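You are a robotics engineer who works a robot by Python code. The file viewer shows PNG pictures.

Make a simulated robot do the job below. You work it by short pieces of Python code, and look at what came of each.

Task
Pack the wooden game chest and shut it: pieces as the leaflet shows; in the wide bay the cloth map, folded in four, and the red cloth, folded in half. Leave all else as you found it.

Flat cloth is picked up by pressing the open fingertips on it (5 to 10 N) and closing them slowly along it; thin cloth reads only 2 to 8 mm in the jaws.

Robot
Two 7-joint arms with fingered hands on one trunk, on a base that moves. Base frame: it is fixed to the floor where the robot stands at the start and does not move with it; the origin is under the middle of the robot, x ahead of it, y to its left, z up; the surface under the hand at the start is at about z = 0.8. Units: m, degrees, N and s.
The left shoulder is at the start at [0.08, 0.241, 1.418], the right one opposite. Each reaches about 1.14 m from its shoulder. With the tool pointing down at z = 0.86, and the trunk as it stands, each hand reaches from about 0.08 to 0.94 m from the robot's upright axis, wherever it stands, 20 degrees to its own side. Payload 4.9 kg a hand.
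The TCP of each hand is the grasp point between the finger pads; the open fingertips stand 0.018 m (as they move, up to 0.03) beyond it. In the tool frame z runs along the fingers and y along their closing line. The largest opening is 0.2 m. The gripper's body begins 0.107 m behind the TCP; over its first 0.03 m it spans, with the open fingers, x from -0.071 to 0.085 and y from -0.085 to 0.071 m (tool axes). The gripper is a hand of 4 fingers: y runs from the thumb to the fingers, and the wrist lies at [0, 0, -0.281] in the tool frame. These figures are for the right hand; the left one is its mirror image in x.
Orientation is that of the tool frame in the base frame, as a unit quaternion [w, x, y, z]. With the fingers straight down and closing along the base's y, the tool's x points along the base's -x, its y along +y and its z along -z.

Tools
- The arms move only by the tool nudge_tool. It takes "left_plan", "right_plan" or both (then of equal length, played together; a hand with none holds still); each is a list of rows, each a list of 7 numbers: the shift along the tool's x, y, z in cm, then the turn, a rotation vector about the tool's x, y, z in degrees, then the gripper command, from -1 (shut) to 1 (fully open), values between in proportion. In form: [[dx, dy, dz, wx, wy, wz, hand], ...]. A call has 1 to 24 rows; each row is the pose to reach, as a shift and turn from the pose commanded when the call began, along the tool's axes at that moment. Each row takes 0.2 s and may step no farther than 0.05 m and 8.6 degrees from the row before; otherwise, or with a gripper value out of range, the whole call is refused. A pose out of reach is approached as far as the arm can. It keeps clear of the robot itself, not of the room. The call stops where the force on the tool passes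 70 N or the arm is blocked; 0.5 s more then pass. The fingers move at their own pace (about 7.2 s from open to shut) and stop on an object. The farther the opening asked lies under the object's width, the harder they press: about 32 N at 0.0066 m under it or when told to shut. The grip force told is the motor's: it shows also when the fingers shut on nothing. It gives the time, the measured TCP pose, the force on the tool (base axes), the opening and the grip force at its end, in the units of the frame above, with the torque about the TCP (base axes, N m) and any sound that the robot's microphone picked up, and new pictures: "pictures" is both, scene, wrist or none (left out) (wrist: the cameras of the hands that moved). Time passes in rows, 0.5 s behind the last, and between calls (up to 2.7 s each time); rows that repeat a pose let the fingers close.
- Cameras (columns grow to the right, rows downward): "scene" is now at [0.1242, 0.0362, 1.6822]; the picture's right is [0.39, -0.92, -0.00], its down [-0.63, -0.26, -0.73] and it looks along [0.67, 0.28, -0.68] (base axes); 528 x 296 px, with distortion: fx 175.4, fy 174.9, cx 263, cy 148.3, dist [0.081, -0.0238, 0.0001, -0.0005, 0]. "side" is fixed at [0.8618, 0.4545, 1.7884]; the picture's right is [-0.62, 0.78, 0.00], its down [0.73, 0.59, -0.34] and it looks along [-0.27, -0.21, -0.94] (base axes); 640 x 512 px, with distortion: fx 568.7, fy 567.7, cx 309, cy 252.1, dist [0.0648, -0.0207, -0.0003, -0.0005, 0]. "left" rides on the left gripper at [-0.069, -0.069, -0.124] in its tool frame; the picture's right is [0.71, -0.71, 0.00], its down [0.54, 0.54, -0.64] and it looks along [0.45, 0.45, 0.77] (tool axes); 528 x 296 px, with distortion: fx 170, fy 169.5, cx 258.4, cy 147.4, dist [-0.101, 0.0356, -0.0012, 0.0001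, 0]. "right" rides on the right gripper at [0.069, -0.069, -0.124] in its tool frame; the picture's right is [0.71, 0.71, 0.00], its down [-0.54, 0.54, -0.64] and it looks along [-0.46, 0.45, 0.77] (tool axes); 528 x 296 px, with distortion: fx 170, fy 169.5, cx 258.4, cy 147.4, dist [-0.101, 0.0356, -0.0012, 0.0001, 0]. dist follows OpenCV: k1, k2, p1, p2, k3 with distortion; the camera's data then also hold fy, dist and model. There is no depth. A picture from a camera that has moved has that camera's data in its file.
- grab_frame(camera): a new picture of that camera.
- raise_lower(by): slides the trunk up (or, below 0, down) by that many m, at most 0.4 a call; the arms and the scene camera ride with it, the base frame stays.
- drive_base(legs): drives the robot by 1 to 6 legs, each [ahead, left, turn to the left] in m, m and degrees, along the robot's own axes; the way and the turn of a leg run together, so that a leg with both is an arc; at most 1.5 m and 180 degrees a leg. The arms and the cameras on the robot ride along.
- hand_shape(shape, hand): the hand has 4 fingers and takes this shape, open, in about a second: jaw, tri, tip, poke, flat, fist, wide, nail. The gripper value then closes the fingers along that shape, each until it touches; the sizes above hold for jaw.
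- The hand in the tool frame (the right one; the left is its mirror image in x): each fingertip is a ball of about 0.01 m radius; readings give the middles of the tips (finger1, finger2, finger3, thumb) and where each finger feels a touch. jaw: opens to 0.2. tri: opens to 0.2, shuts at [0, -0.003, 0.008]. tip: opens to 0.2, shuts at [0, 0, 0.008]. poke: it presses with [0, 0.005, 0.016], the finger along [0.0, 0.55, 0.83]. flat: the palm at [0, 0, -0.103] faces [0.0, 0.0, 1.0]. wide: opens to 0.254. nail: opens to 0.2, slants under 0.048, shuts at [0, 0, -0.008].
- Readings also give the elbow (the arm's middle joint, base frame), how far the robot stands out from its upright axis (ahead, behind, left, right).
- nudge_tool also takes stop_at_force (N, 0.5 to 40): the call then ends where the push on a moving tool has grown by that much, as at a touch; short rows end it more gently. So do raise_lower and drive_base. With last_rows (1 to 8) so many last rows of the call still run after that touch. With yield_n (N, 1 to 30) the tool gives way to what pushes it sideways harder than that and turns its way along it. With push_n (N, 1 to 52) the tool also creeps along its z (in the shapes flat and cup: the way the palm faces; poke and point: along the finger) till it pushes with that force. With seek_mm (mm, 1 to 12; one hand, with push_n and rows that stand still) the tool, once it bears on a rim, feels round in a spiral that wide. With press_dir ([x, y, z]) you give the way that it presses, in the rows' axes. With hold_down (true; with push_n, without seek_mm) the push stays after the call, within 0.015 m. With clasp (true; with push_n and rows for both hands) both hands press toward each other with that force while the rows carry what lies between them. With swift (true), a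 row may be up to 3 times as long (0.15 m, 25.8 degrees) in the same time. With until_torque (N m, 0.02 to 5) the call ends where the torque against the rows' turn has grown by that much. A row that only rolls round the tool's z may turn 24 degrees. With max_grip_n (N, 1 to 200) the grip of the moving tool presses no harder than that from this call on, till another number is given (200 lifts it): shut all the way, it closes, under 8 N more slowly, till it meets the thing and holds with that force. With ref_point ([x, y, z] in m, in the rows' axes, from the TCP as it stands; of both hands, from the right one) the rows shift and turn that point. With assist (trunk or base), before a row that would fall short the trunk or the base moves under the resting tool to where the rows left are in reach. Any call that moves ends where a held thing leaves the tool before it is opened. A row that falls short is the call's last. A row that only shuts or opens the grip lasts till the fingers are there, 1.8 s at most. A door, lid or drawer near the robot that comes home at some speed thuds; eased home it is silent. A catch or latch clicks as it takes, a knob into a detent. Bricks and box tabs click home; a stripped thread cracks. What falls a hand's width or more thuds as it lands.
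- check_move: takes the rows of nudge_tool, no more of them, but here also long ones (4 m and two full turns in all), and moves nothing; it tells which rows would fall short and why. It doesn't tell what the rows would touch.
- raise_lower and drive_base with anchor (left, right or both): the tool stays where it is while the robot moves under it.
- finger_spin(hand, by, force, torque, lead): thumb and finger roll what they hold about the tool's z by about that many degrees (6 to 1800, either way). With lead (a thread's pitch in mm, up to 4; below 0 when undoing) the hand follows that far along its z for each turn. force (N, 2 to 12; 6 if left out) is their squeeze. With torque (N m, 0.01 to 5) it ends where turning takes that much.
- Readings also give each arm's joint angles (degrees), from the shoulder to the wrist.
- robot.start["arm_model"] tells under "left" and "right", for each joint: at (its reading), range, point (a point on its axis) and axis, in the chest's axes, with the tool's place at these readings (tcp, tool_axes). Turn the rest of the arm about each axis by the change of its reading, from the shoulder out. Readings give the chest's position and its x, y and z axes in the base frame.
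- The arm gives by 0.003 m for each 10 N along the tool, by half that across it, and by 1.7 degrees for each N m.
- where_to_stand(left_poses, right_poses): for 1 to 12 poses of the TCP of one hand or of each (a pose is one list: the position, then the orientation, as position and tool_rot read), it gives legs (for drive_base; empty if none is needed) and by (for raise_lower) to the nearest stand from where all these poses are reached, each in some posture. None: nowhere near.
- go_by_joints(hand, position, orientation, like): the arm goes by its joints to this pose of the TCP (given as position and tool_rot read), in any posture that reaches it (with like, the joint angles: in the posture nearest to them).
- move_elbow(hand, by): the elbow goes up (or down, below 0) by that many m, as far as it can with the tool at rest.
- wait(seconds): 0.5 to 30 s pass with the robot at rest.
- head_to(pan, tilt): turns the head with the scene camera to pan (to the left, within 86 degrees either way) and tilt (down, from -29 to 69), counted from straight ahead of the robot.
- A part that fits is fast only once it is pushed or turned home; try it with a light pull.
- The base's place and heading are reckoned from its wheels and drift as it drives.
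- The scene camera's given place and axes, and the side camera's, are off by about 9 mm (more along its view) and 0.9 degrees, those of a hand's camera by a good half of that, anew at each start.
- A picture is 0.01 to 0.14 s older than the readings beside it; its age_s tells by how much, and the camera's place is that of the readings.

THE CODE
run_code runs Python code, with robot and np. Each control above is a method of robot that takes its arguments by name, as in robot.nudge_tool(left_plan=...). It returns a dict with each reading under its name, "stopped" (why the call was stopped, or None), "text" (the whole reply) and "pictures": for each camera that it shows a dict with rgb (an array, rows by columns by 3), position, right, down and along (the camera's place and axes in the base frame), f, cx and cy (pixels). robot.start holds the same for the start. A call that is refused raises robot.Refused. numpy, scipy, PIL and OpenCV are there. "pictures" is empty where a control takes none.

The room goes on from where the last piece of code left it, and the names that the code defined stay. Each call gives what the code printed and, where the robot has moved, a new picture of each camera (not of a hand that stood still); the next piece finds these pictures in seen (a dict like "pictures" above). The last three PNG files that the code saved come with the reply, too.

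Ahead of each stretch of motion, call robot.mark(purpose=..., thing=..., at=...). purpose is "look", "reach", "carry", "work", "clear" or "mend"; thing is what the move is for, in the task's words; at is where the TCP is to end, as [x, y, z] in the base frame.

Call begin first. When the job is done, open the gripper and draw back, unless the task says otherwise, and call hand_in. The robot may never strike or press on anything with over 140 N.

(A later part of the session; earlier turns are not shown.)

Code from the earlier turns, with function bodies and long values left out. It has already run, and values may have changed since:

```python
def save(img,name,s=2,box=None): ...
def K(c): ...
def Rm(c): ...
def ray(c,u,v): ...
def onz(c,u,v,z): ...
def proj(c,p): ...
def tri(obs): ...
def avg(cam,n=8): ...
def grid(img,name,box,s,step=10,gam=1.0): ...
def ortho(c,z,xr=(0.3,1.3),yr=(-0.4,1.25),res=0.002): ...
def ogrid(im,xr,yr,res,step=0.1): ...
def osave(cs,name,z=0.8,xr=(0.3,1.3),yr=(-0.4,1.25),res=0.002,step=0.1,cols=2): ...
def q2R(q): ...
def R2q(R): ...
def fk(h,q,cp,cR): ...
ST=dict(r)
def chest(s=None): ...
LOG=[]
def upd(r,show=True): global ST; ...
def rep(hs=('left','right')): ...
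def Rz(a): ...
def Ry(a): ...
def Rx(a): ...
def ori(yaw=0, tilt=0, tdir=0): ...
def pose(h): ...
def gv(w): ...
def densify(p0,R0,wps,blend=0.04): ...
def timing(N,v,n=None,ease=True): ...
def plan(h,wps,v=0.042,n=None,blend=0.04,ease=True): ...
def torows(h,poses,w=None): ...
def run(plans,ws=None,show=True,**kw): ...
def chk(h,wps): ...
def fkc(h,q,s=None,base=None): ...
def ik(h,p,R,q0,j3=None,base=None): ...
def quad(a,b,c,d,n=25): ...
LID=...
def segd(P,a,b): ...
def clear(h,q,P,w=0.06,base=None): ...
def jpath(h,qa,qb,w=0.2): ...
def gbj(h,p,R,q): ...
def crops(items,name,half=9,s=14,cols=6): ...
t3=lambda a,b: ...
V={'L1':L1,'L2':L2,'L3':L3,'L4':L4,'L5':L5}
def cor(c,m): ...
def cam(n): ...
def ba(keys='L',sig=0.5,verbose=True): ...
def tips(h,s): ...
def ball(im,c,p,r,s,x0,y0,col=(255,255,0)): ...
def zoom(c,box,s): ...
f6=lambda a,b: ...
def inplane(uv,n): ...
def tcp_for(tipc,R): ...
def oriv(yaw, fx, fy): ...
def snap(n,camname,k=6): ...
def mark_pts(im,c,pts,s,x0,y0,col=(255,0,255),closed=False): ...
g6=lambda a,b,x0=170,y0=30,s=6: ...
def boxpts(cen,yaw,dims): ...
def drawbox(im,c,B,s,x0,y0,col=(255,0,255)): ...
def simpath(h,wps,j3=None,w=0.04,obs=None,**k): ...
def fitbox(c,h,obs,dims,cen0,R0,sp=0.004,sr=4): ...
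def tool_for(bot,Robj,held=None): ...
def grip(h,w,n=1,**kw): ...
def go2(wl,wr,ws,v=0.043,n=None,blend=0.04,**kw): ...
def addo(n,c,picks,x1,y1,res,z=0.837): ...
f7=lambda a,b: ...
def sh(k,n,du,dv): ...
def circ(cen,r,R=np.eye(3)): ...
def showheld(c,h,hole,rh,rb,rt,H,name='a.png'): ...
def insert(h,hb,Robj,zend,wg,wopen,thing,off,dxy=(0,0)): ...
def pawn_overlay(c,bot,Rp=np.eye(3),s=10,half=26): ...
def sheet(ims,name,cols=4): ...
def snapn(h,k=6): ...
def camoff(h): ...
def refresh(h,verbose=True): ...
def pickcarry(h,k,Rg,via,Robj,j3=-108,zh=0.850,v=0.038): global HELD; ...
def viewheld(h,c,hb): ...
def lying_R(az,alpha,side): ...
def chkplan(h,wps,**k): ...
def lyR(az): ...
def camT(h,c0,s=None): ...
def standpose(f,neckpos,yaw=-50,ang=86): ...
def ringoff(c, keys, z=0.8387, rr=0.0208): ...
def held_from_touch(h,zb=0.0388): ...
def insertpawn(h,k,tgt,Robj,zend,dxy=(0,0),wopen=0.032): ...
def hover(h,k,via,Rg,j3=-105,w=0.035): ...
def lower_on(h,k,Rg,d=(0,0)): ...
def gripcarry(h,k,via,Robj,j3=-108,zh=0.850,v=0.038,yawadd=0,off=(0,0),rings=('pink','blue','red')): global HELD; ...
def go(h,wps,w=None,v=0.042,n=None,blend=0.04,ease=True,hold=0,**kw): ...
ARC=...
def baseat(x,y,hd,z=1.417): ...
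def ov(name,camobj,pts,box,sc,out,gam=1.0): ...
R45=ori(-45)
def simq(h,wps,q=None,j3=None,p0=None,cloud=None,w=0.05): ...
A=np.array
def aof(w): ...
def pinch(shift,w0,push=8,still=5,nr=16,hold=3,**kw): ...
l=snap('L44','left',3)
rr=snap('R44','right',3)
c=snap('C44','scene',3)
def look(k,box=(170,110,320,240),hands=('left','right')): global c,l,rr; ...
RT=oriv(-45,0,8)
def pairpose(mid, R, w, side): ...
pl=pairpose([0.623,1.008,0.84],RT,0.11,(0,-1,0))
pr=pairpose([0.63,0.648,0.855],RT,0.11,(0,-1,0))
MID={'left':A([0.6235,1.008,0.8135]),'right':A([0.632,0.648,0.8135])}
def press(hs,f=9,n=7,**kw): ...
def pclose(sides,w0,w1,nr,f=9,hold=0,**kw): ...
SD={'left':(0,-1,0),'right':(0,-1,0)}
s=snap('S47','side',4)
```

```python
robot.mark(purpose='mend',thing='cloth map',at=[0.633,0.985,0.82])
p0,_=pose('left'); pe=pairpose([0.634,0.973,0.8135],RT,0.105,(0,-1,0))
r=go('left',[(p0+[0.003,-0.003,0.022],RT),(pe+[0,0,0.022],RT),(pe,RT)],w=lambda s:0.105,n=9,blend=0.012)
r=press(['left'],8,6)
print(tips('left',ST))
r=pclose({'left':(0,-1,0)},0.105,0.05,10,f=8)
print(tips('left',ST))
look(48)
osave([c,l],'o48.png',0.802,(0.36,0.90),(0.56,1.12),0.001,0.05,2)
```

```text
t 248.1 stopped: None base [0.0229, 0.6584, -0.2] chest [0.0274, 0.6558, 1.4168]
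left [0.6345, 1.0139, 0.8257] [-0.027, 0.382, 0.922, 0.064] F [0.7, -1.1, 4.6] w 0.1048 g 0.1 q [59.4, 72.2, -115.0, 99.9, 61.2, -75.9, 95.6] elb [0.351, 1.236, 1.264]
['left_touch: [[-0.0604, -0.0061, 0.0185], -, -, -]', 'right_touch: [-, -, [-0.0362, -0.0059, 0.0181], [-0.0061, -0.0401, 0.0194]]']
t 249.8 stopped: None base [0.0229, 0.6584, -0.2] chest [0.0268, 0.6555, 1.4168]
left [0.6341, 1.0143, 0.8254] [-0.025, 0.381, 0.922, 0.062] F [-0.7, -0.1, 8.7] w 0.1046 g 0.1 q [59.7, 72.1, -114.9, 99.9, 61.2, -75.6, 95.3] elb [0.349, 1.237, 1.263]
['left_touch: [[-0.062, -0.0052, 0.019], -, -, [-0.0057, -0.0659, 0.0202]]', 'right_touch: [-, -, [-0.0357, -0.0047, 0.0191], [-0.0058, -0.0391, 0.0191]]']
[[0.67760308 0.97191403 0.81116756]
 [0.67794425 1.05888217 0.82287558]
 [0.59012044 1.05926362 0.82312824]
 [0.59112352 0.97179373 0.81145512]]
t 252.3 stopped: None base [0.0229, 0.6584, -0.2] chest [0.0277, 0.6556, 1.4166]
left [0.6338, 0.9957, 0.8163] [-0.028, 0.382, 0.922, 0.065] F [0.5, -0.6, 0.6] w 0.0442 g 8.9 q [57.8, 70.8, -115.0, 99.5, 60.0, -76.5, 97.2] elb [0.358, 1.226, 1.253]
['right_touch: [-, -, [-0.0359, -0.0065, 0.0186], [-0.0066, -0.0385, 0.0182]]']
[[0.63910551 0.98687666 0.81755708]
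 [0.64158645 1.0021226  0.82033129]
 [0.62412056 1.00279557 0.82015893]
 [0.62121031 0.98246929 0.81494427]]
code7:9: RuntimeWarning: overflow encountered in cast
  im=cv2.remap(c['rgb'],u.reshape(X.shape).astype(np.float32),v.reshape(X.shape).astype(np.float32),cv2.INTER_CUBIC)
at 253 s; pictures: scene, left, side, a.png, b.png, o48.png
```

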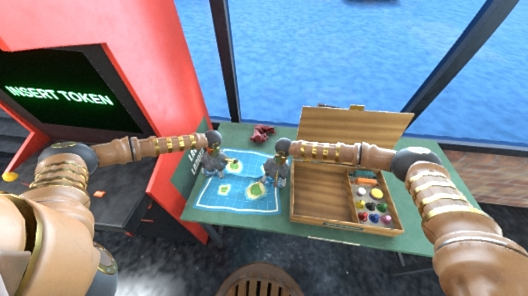

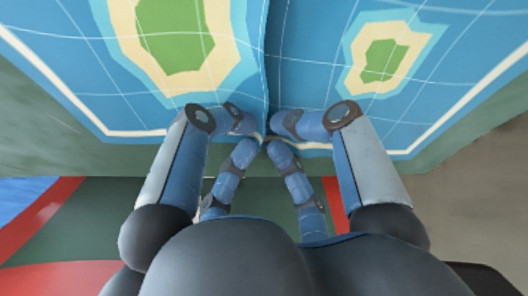

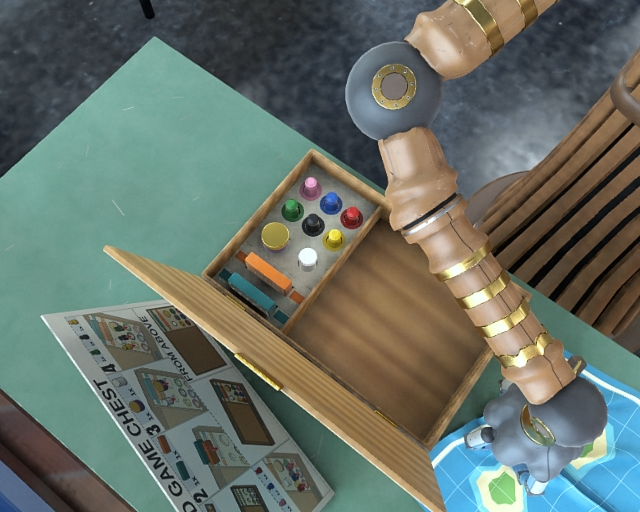

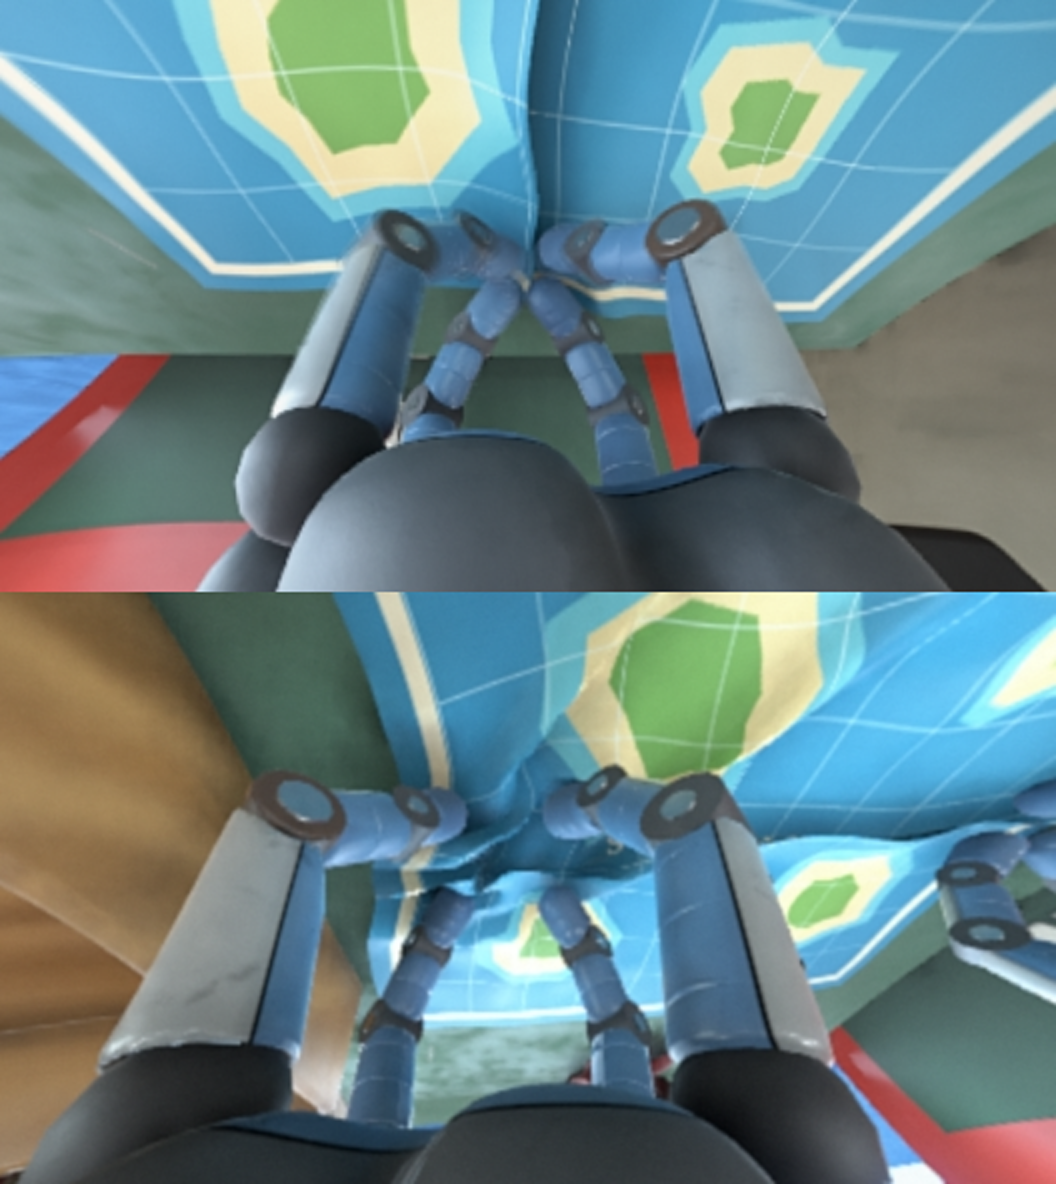

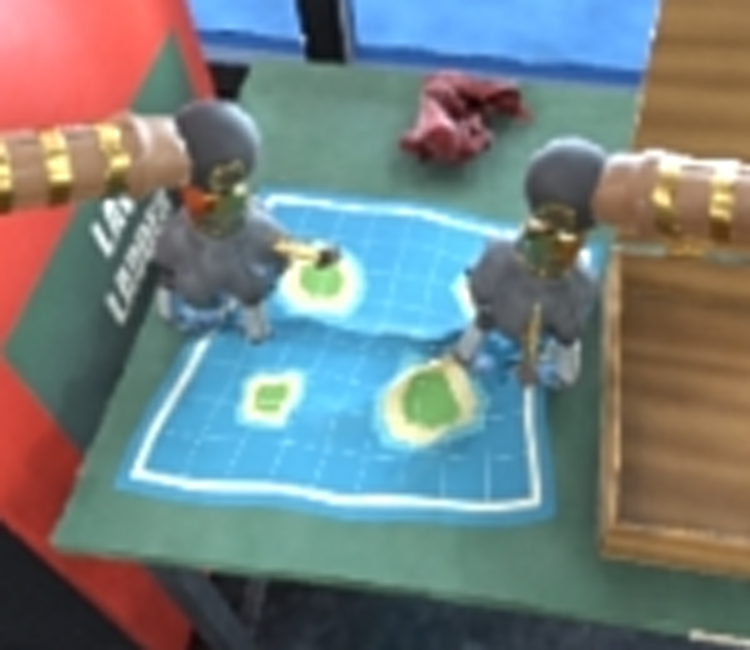

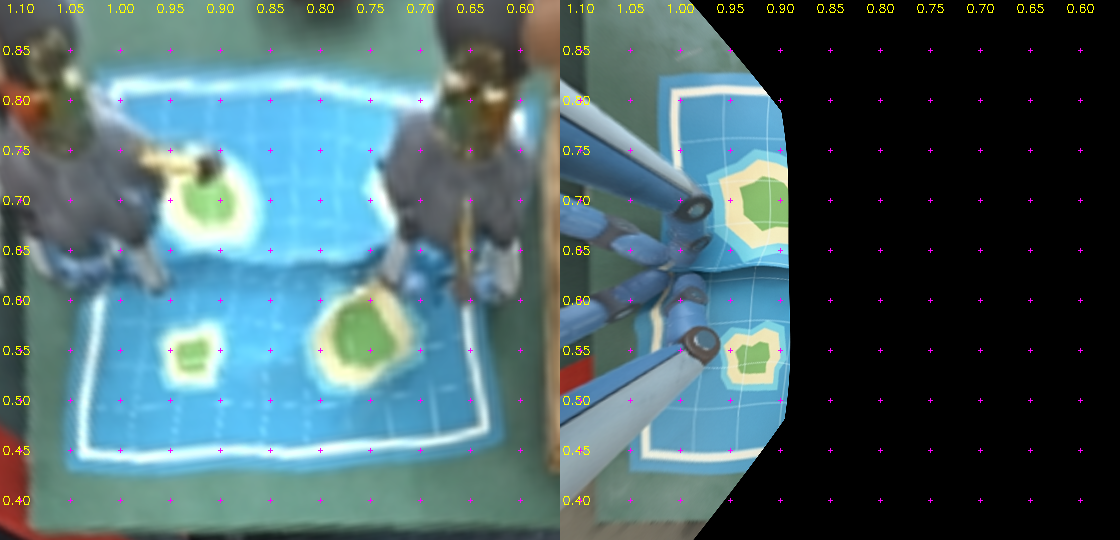

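```python
robot.mark(purpose='work',thing='cloth map',at=[0.64,0.665,0.83])
pl,Rl=pose('left'); pr,Rr=pose('right')
n=9
plans={'left':[(pl,Rl,0)]*(n+3),'right':[(pr+A([0,-0.008,-0.001])*min(1,(i+1)/n),Rr,0) for i in range(n+3)]}
ws={'left':list(np.linspace(0.044,0,n+1)[1:])+[0]*3,'right':list(np.linspace(0.054,0,n+1)[1:])+[0]*3}
r=run(plans,ws,push_n=6)
print(tips('left',ST),tips('right',ST))
look(49)
```

```text
t 257.4 stopped: None base [0.0229, 0.6584, -0.2] chest [0.0279, 0.6552, 1.4167]
left [0.6338, 0.9954, 0.8167] [-0.028, 0.382, 0.922, 0.064] F [-1.8, -2.0, 5.5] w 0.0238 g 25.1 q [57.9, 70.7, -114.9, 99.6, 60.0, -76.6, 97.0] elb [0.357, 1.226, 1.253]
right [0.6316, 0.6679, 0.8164] [-0.027, 0.382, 0.921, 0.066] F [-1.0, 1.3, 7.3] w 0.0287 g 25.2 q [26.3, 68.6, -110.7, 93.2, 68.4, -64.1, 28.8] elb [0.487, 0.264, 1.2399]
['right_touch: [-, -, -, [-0.0055, -0.0154, 0.0147]]']
[[0.6415007  0.98925104 0.8141981 ]
 [0.64284417 1.00344996 0.81427284]
 [0.62446124 0.99922127 0.81494061]
 [0.62431198 0.98635049 0.81201984]] [[0.62149772 0.67706918 0.81579167]
 [0.64044786 0.67664483 0.81564285]
 [0.64099828 0.65937189 0.81255374]
 [0.62098654 0.6586359  0.81233293]]
at 259 s; pictures: scene, right, left, side, a.png, b.png
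```

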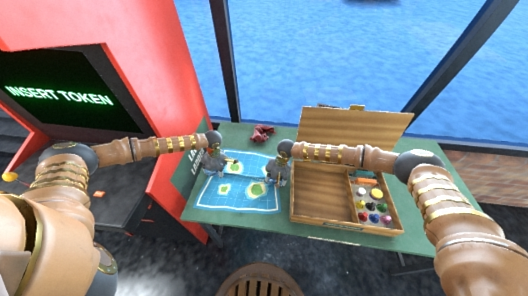

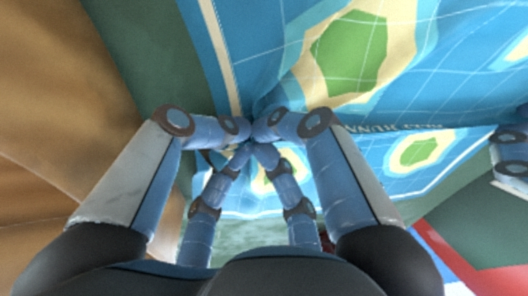

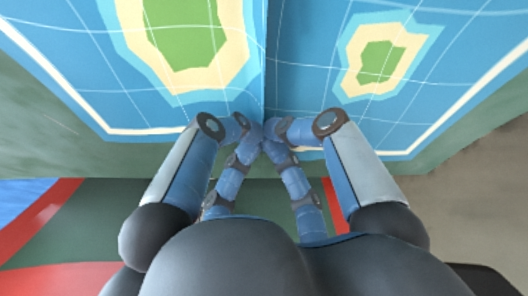

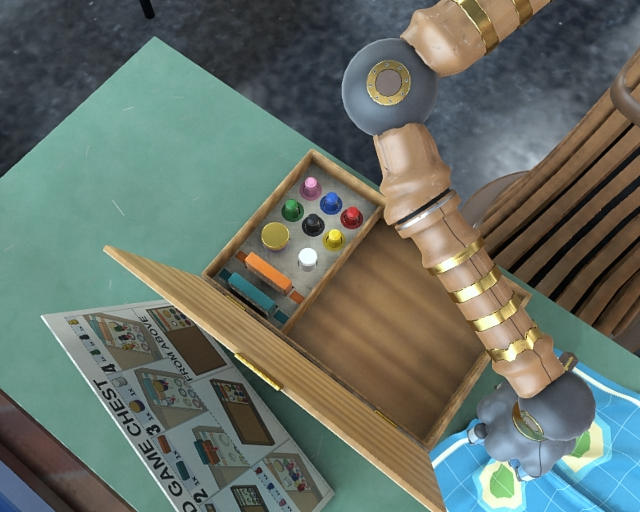

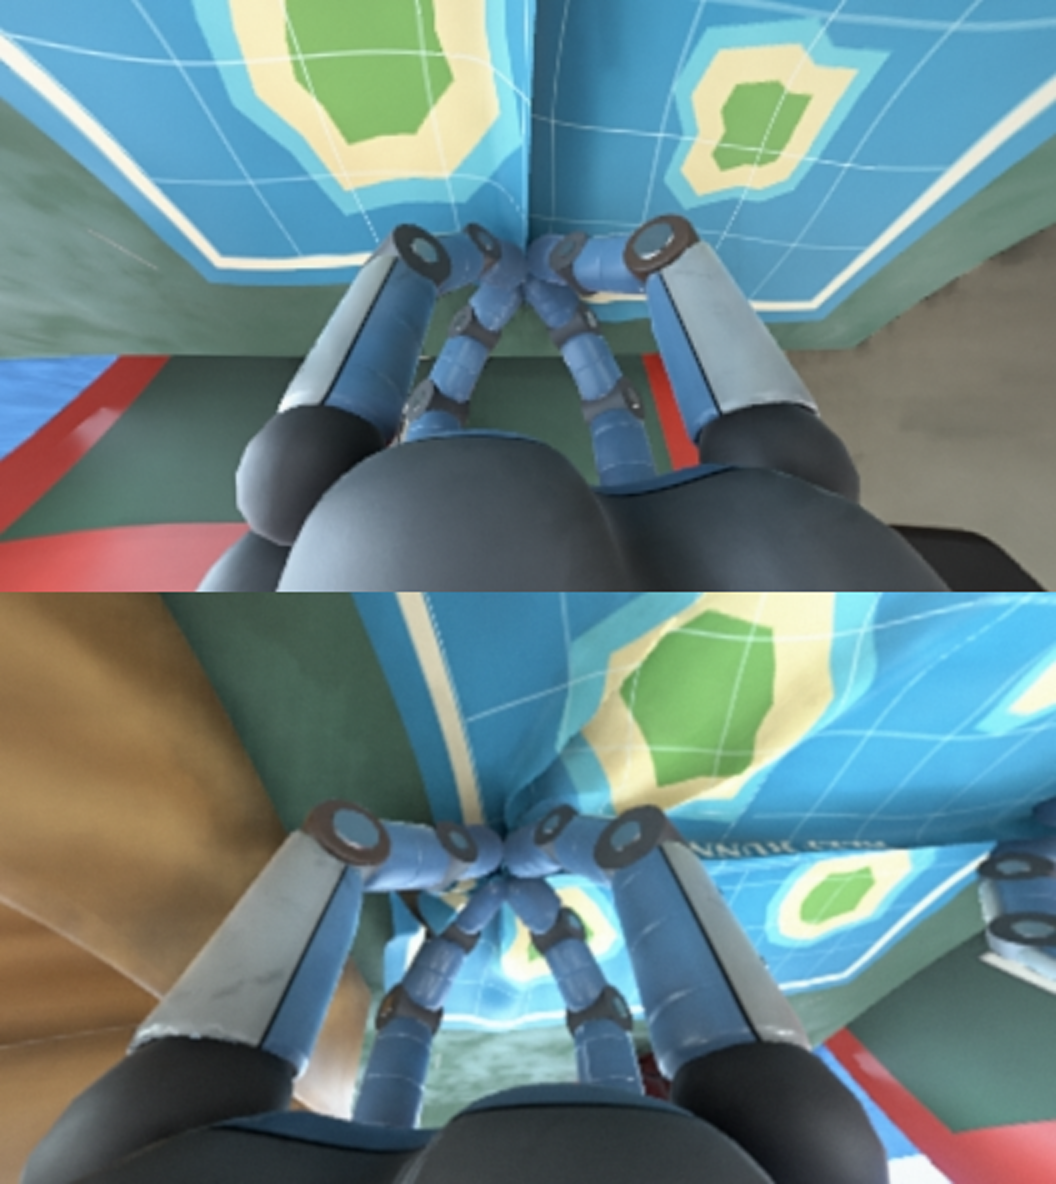

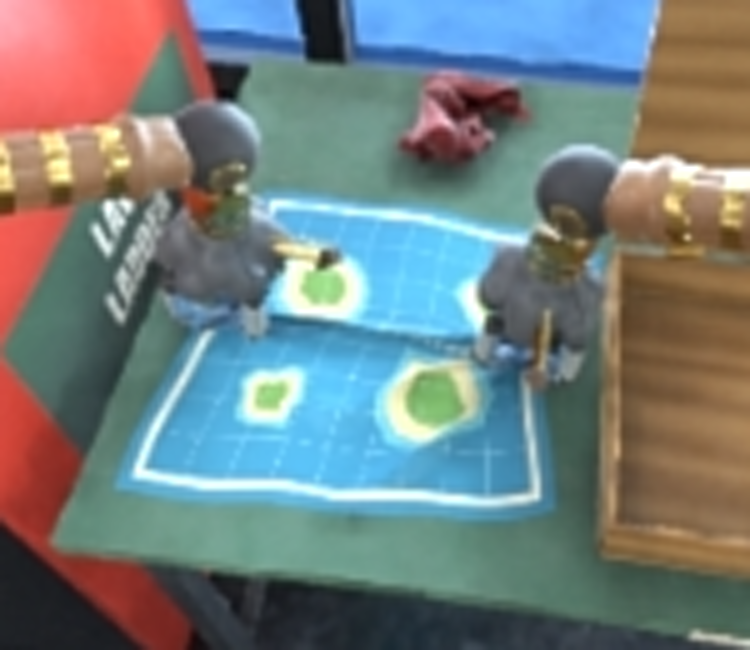

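```python
pl,Rl=pose('left'); pr,Rr=pose('right')
R4=oriv(-45,0,4)
r=go2([(A([0.622,0.993,0.885]),R4)],[(A([0.62,0.674,0.885]),R4)],{'left':0,'right':0},n=8)
print(tips('left',ST),tips('right',ST))
look(50)
```

```text
t 264.1 stopped: None base [0.0229, 0.6584, -0.2] chest [0.0293, 0.6555, 1.4168]
left [0.6221, 0.9931, 0.8829] [-0.015, 0.383, 0.923, 0.031] F [-0.6, -2.3, 0.2] w 0.021 g 10.7 q [62.5, 74.5, -110.8, 107.3, 65.7, -78.7, 96.1] elb [0.336, 1.254, 1.283]
right [0.621, 0.6735, 0.8826] [-0.016, 0.384, 0.923, 0.03] F [-0.3, -0.4, 0.2] w 0.0272 g 25.6 q [24.6, 73.8, -107.8, 99.1, 71.4, -71.9, 34.3] elb [0.505, 0.27, 1.28]
[[0.62992584 0.98590408 0.8791657 ]
 [0.63199053 1.00148138 0.87832618]
 [0.61190888 0.99803532 0.87937103]
 [0.61060907 0.98246545 0.87700043]] [[0.6113864  0.68182046 0.87951802]
 [0.63020846 0.68118745 0.88165795]
 [0.63035752 0.6646891  0.87933581]
 [0.60997233 0.66306904 0.87705332]]
at 266 s; pictures: scene, right, left, side, a.png, b.png
```

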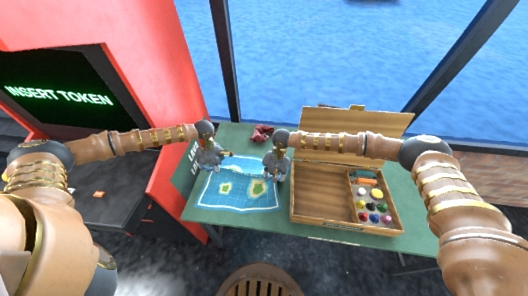

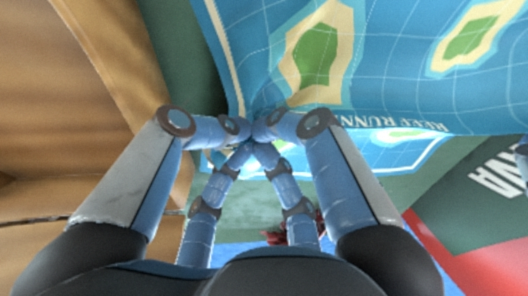

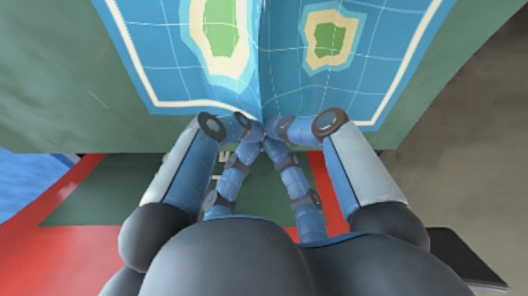

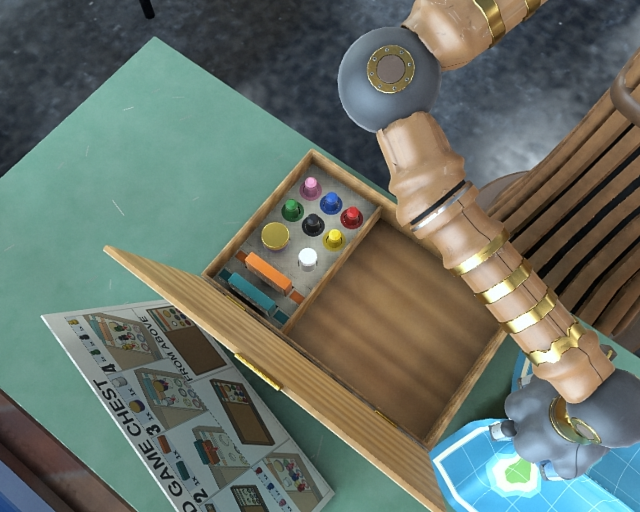

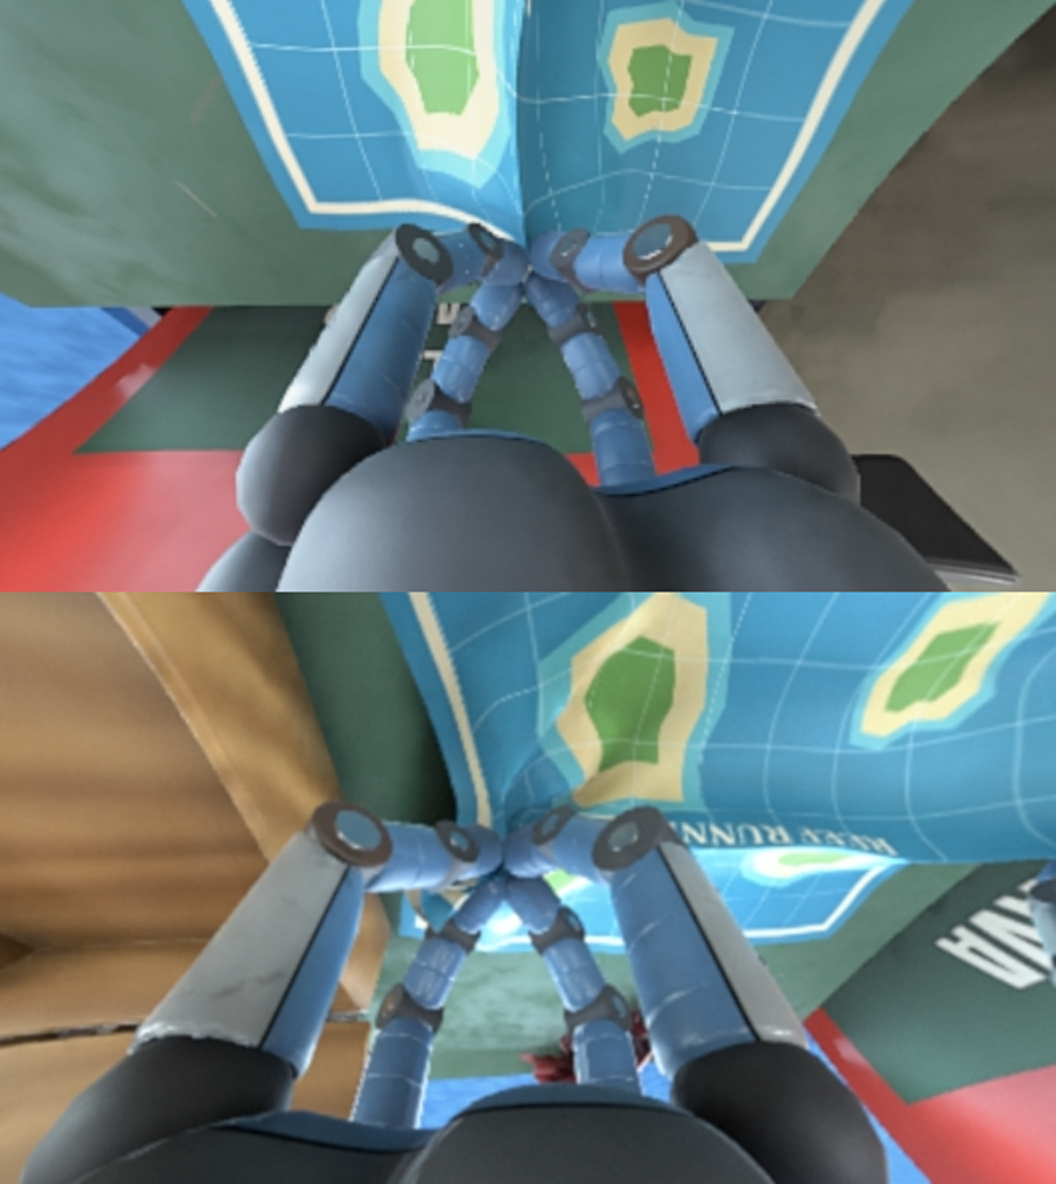

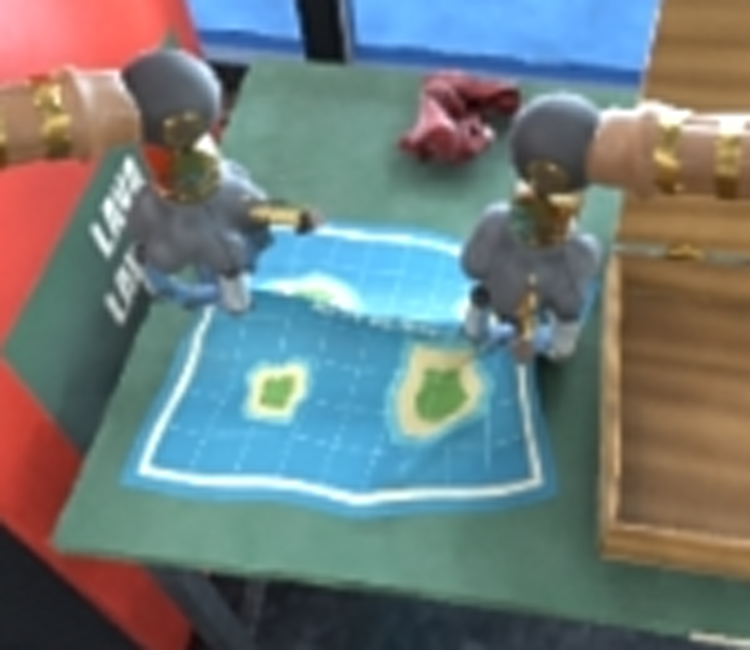

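```python
simq('left',[(A([0.665,0.993,1.05]),R45),(A([0.46,0.993,0.83]),R45)],cloud=ARC,w=0.02)
simq('right',[(A([0.675,0.672,1.035]),R45),(A([0.48,0.672,0.83]),R45)],cloud=LID,w=0.02)
r=go2([(A([0.665,0.993,1.05]),R45)],[(A([0.675,0.673,1.035]),R45)],{'left':0,'right':0},n=12)
look(51,(150,90,320,240))
```

```text
[0.665 0.993 1.05 ] q [ 62.  84. -96. 108.  82. -86.  92.] elb [0.35 1.27 1.37] wr [0.66 1.   1.33] e 0.0 {'fore': 0.035}
[0.46  0.993 0.83 ] q [  81.   71. -126.  124.   53.  -74.  100.] elb [0.2  1.3  1.25] wr [0.45 1.   1.11] e 0.0 {}
[0.675 0.672 1.035] q [ 21.  85. -98.  97.  84. -83.  31.] elb [0.53 0.29 1.37] wr [0.67 0.68 1.32] e 0.0 {}
[0.48  0.672 0.83 ] q [  23.   70. -117.  112.   59.  -75.   53.] elb [0.49 0.28 1.24] wr [0.47 0.68 1.11] e 0.0 {}
t 271.4 stopped: None base [0.0229, 0.6584, -0.2] chest [0.0296, 0.6557, 1.416]
left [0.6647, 0.9929, 1.05] [-0.001, 0.383, 0.924, 0.0] F [-0.4, -2.0, -0.8] w 0.021 g 11.6 q [61.9, 83.8, -95.6, 108.7, 82.1, -86.6, 92.3] elb [0.35, 1.266, 1.364]
right [0.6738, 0.6734, 1.0348] [0.001, 0.384, 0.923, 0.0] F [0.5, 0.2, 0.2] w 0.0271 g 24.8 q [21.8, 84.8, -97.4, 97.6, 83.6, -83.3, 31.5] elb [0.53, 0.284, 1.371]
at 273 s; pictures: scene, right, left, side, a.png, b.png
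```

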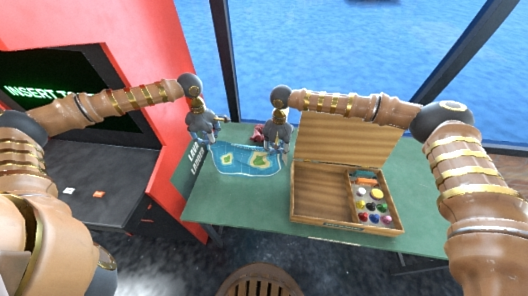

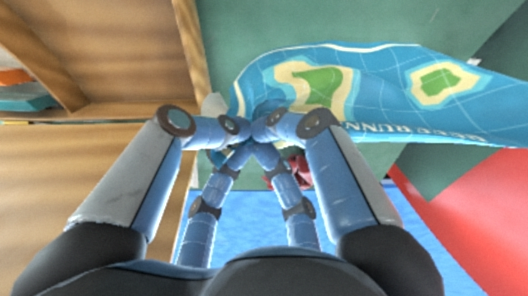

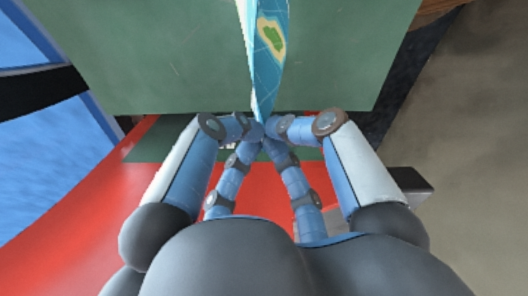

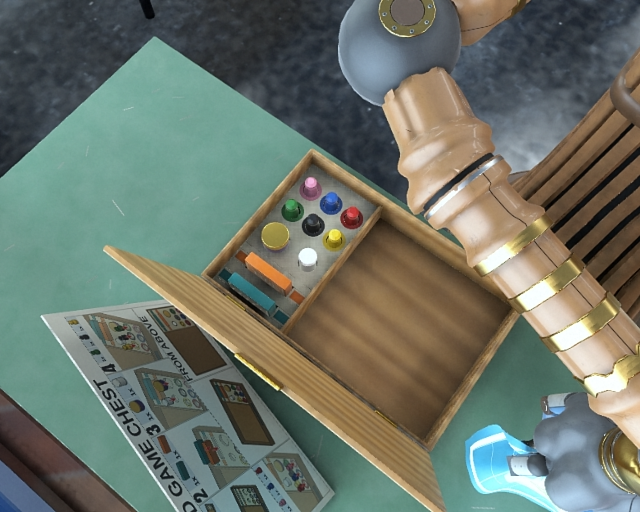

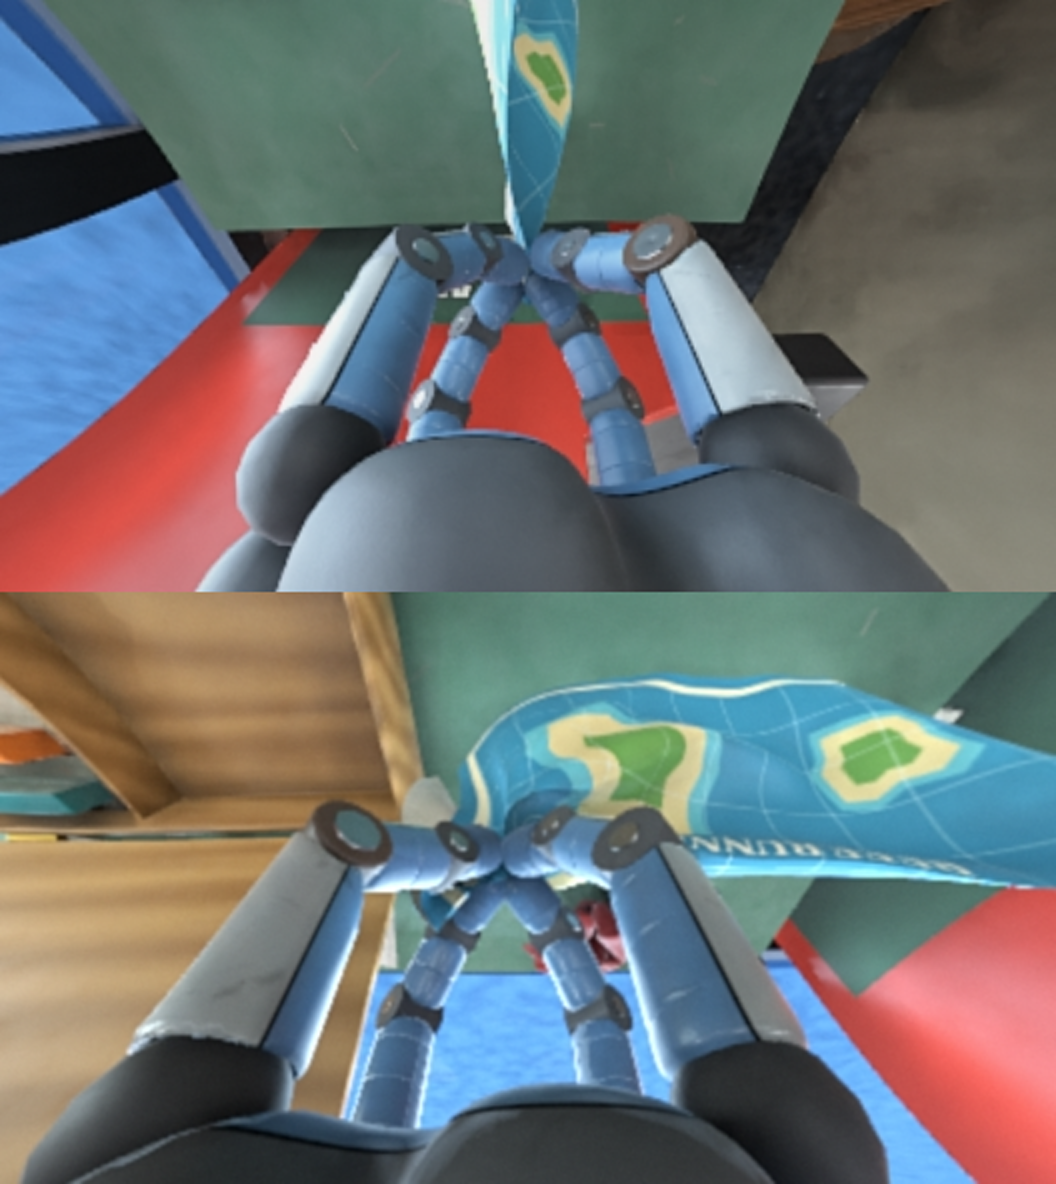

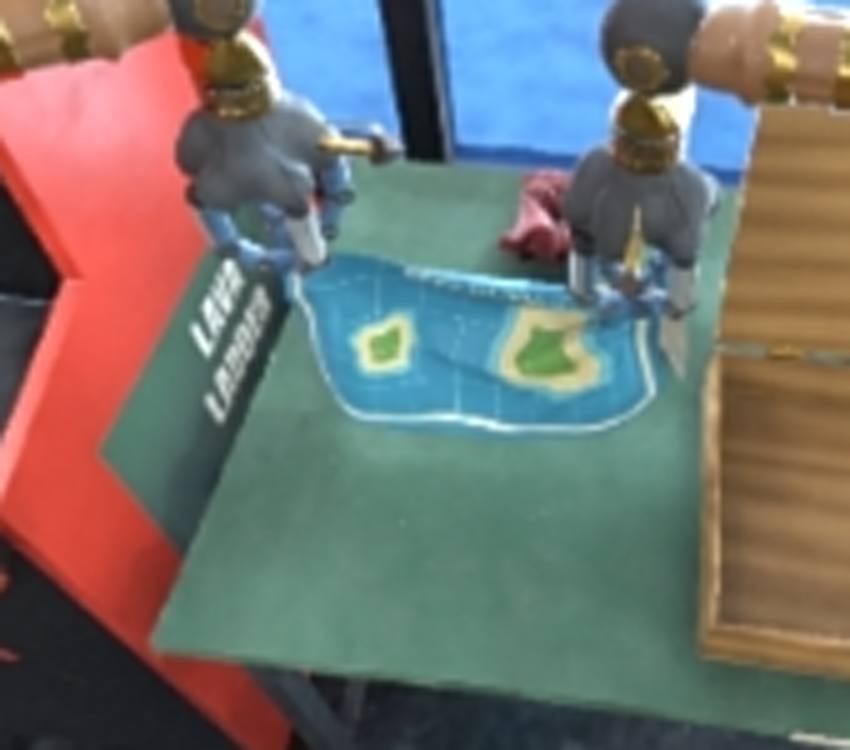

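```python
s=snap('S51','side',4); snap('C51','scene',12); snap('R51','right',6)
grid(V['C51']['rgb'],'a.png',(200,130,300,185),11,10)
grid(V['R51']['rgb'],'b.png',(190,20,528,170),3,20)
grid(V['S51']['rgb'],'c.png',(440,380,640,512),5,20)
```

```text
at 277 s; pictures: a.png, b.png, c.png
```

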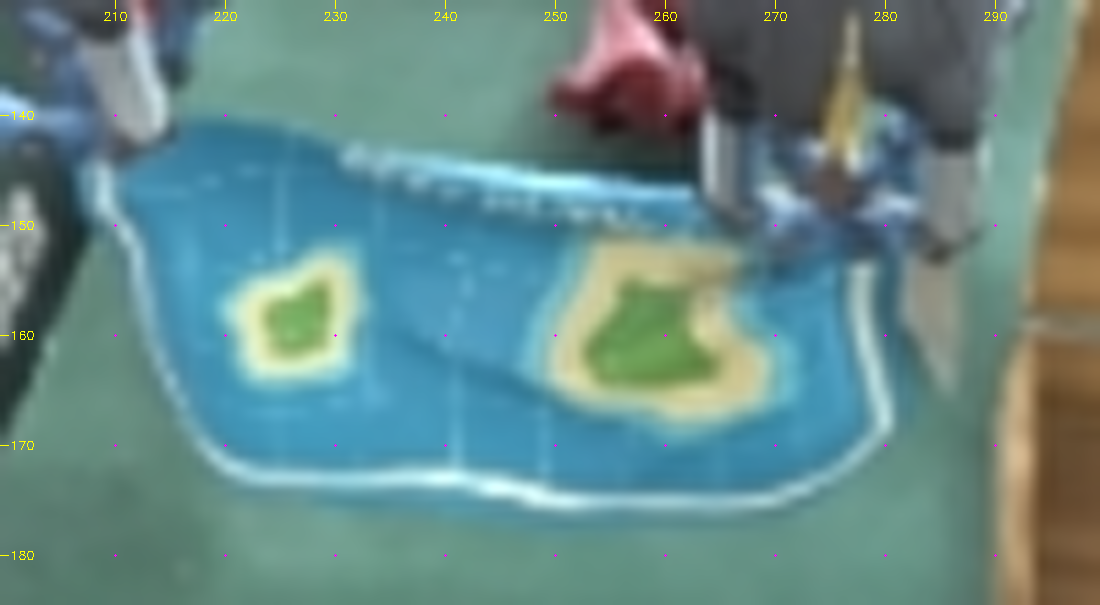

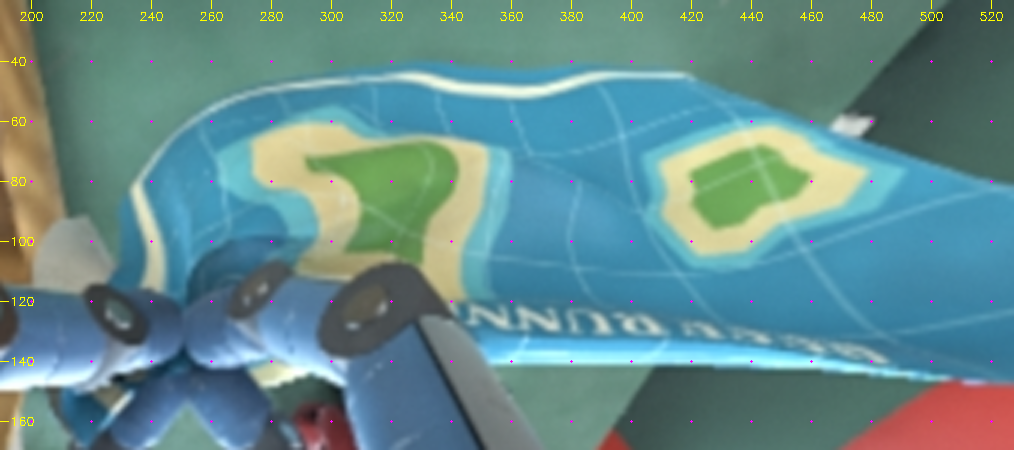

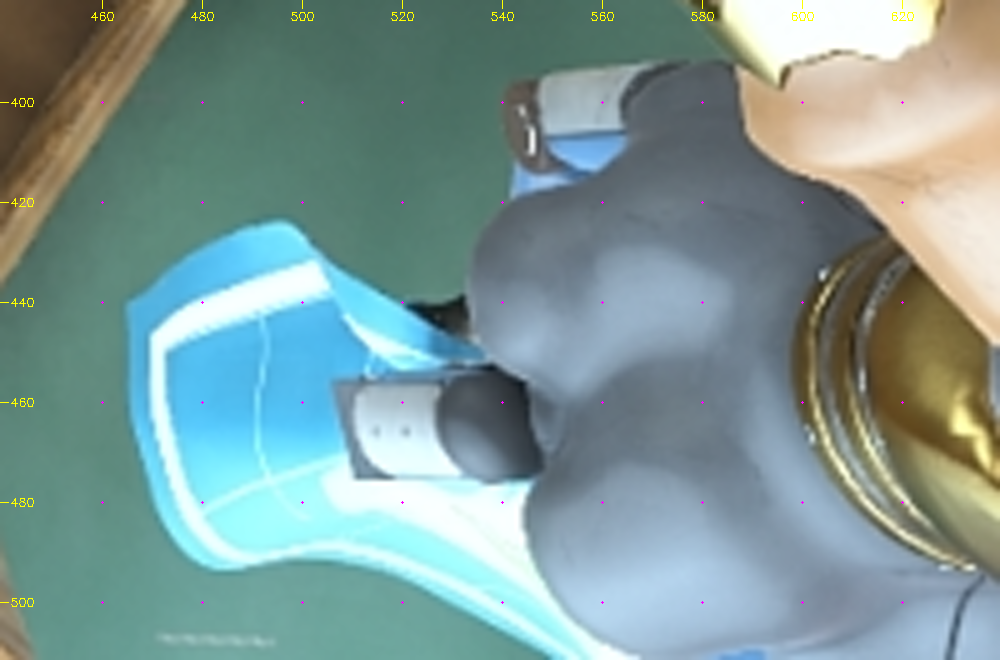

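```python
c=cam('C51'); rr=cam('R51')
for nm,ob in [('nearR',[(c,280.2,168),(rr,235,82)]),('mid',[(c,249,175),(rr,334,47)]),('mid2',[(c,241,173),(rr,362,50)]),('isl',[(c,226.5,158.5),(rr,437,81)]),('farR',[(s,465,441),(c,286,165)]),('farR2',[(s,465,441),(rr,201,112)]),('farR3',[(s,497,424),(rr,217,92)])]:
    print(nm,tri(ob))
```

```text
nearR (array([0.68091843, 0.63875966, 0.86205382]), [array([-0.1,  0. ]), array([-0.2,  0.1])])
mid (array([0.62754498, 0.80438257, 0.83924919]), [array([-0.2, -0.2]), array([-0.6, -0.4])])
mid2 (array([0.62886522, 0.84841964, 0.84872083]), [array([-0.2, -0.2]), array([-0.7, -0.7])])
isl (array([0.65258326, 0.92143894, 0.93312079]), [array([0. , 0.1]), array([0.2, 0.5])])
farR (array([0.69325889, 0.61160411, 0.88089751]), [array([-1.2, -1.4]), array([-0.4, -0.2])])
farR2 (array([0.70142301, 0.60021136, 0.93656867]), [array([-1.2, -3.6]), array([2.9, 1.8])])
farR3 (array([0.66167806, 0.6258746 , 0.95075407]), [array([0.7, 1.9]), array([-1.9, -1.2])])
at 277 s; pictures: none, as the robot has not moved
```

```python
yl,yr=0.994,0.672
wl=[(A([x,yl,z]),R45) for x,z in [(0.675,1.003),(0.63,1.0),(0.565,0.982),(0.495,0.92),(0.435,0.828)]]
wr=[(A([x,yr,z]),R45) for x,z in [(0.688,0.987),(0.643,0.984),(0.58,0.966),(0.515,0.908),(0.46,0.828)]]
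r=go2(wl,wr,{'left':0,'right':0},n=22,blend=0.025)
look(52,(170,130,320,250))
osave([c,l,rr],'o.png',0.803,(0.34,0.80),(0.56,1.12),0.001,0.05,2)
```

```text
t 281.6 stopped: None base [0.0229, 0.6584, -0.2] chest [0.0274, 0.6559, 1.4171]
left [0.4362, 0.9943, 0.8266] [0.0, 0.383, 0.924, 0.001] F [1.0, -2.3, 1.2] w 0.0196 g 11.2 q [82.5, 70.9, -128.0, 126.6, 50.4, -74.2, 101.6] elb [0.191, 1.301, 1.247]
right [0.4602, 0.6712, 0.8278] [0.001, 0.379, 0.925, -0.001] F [0.6, -0.2, 2.3] w 0.027 g 24.6 q [23.8, 69.3, -118.9, 114.6, 57.9, -74.8, 55.1] elb [0.492, 0.278, 1.24]
at 283 s; pictures: scene, right, left, side, a.png, b.png, o.png
```

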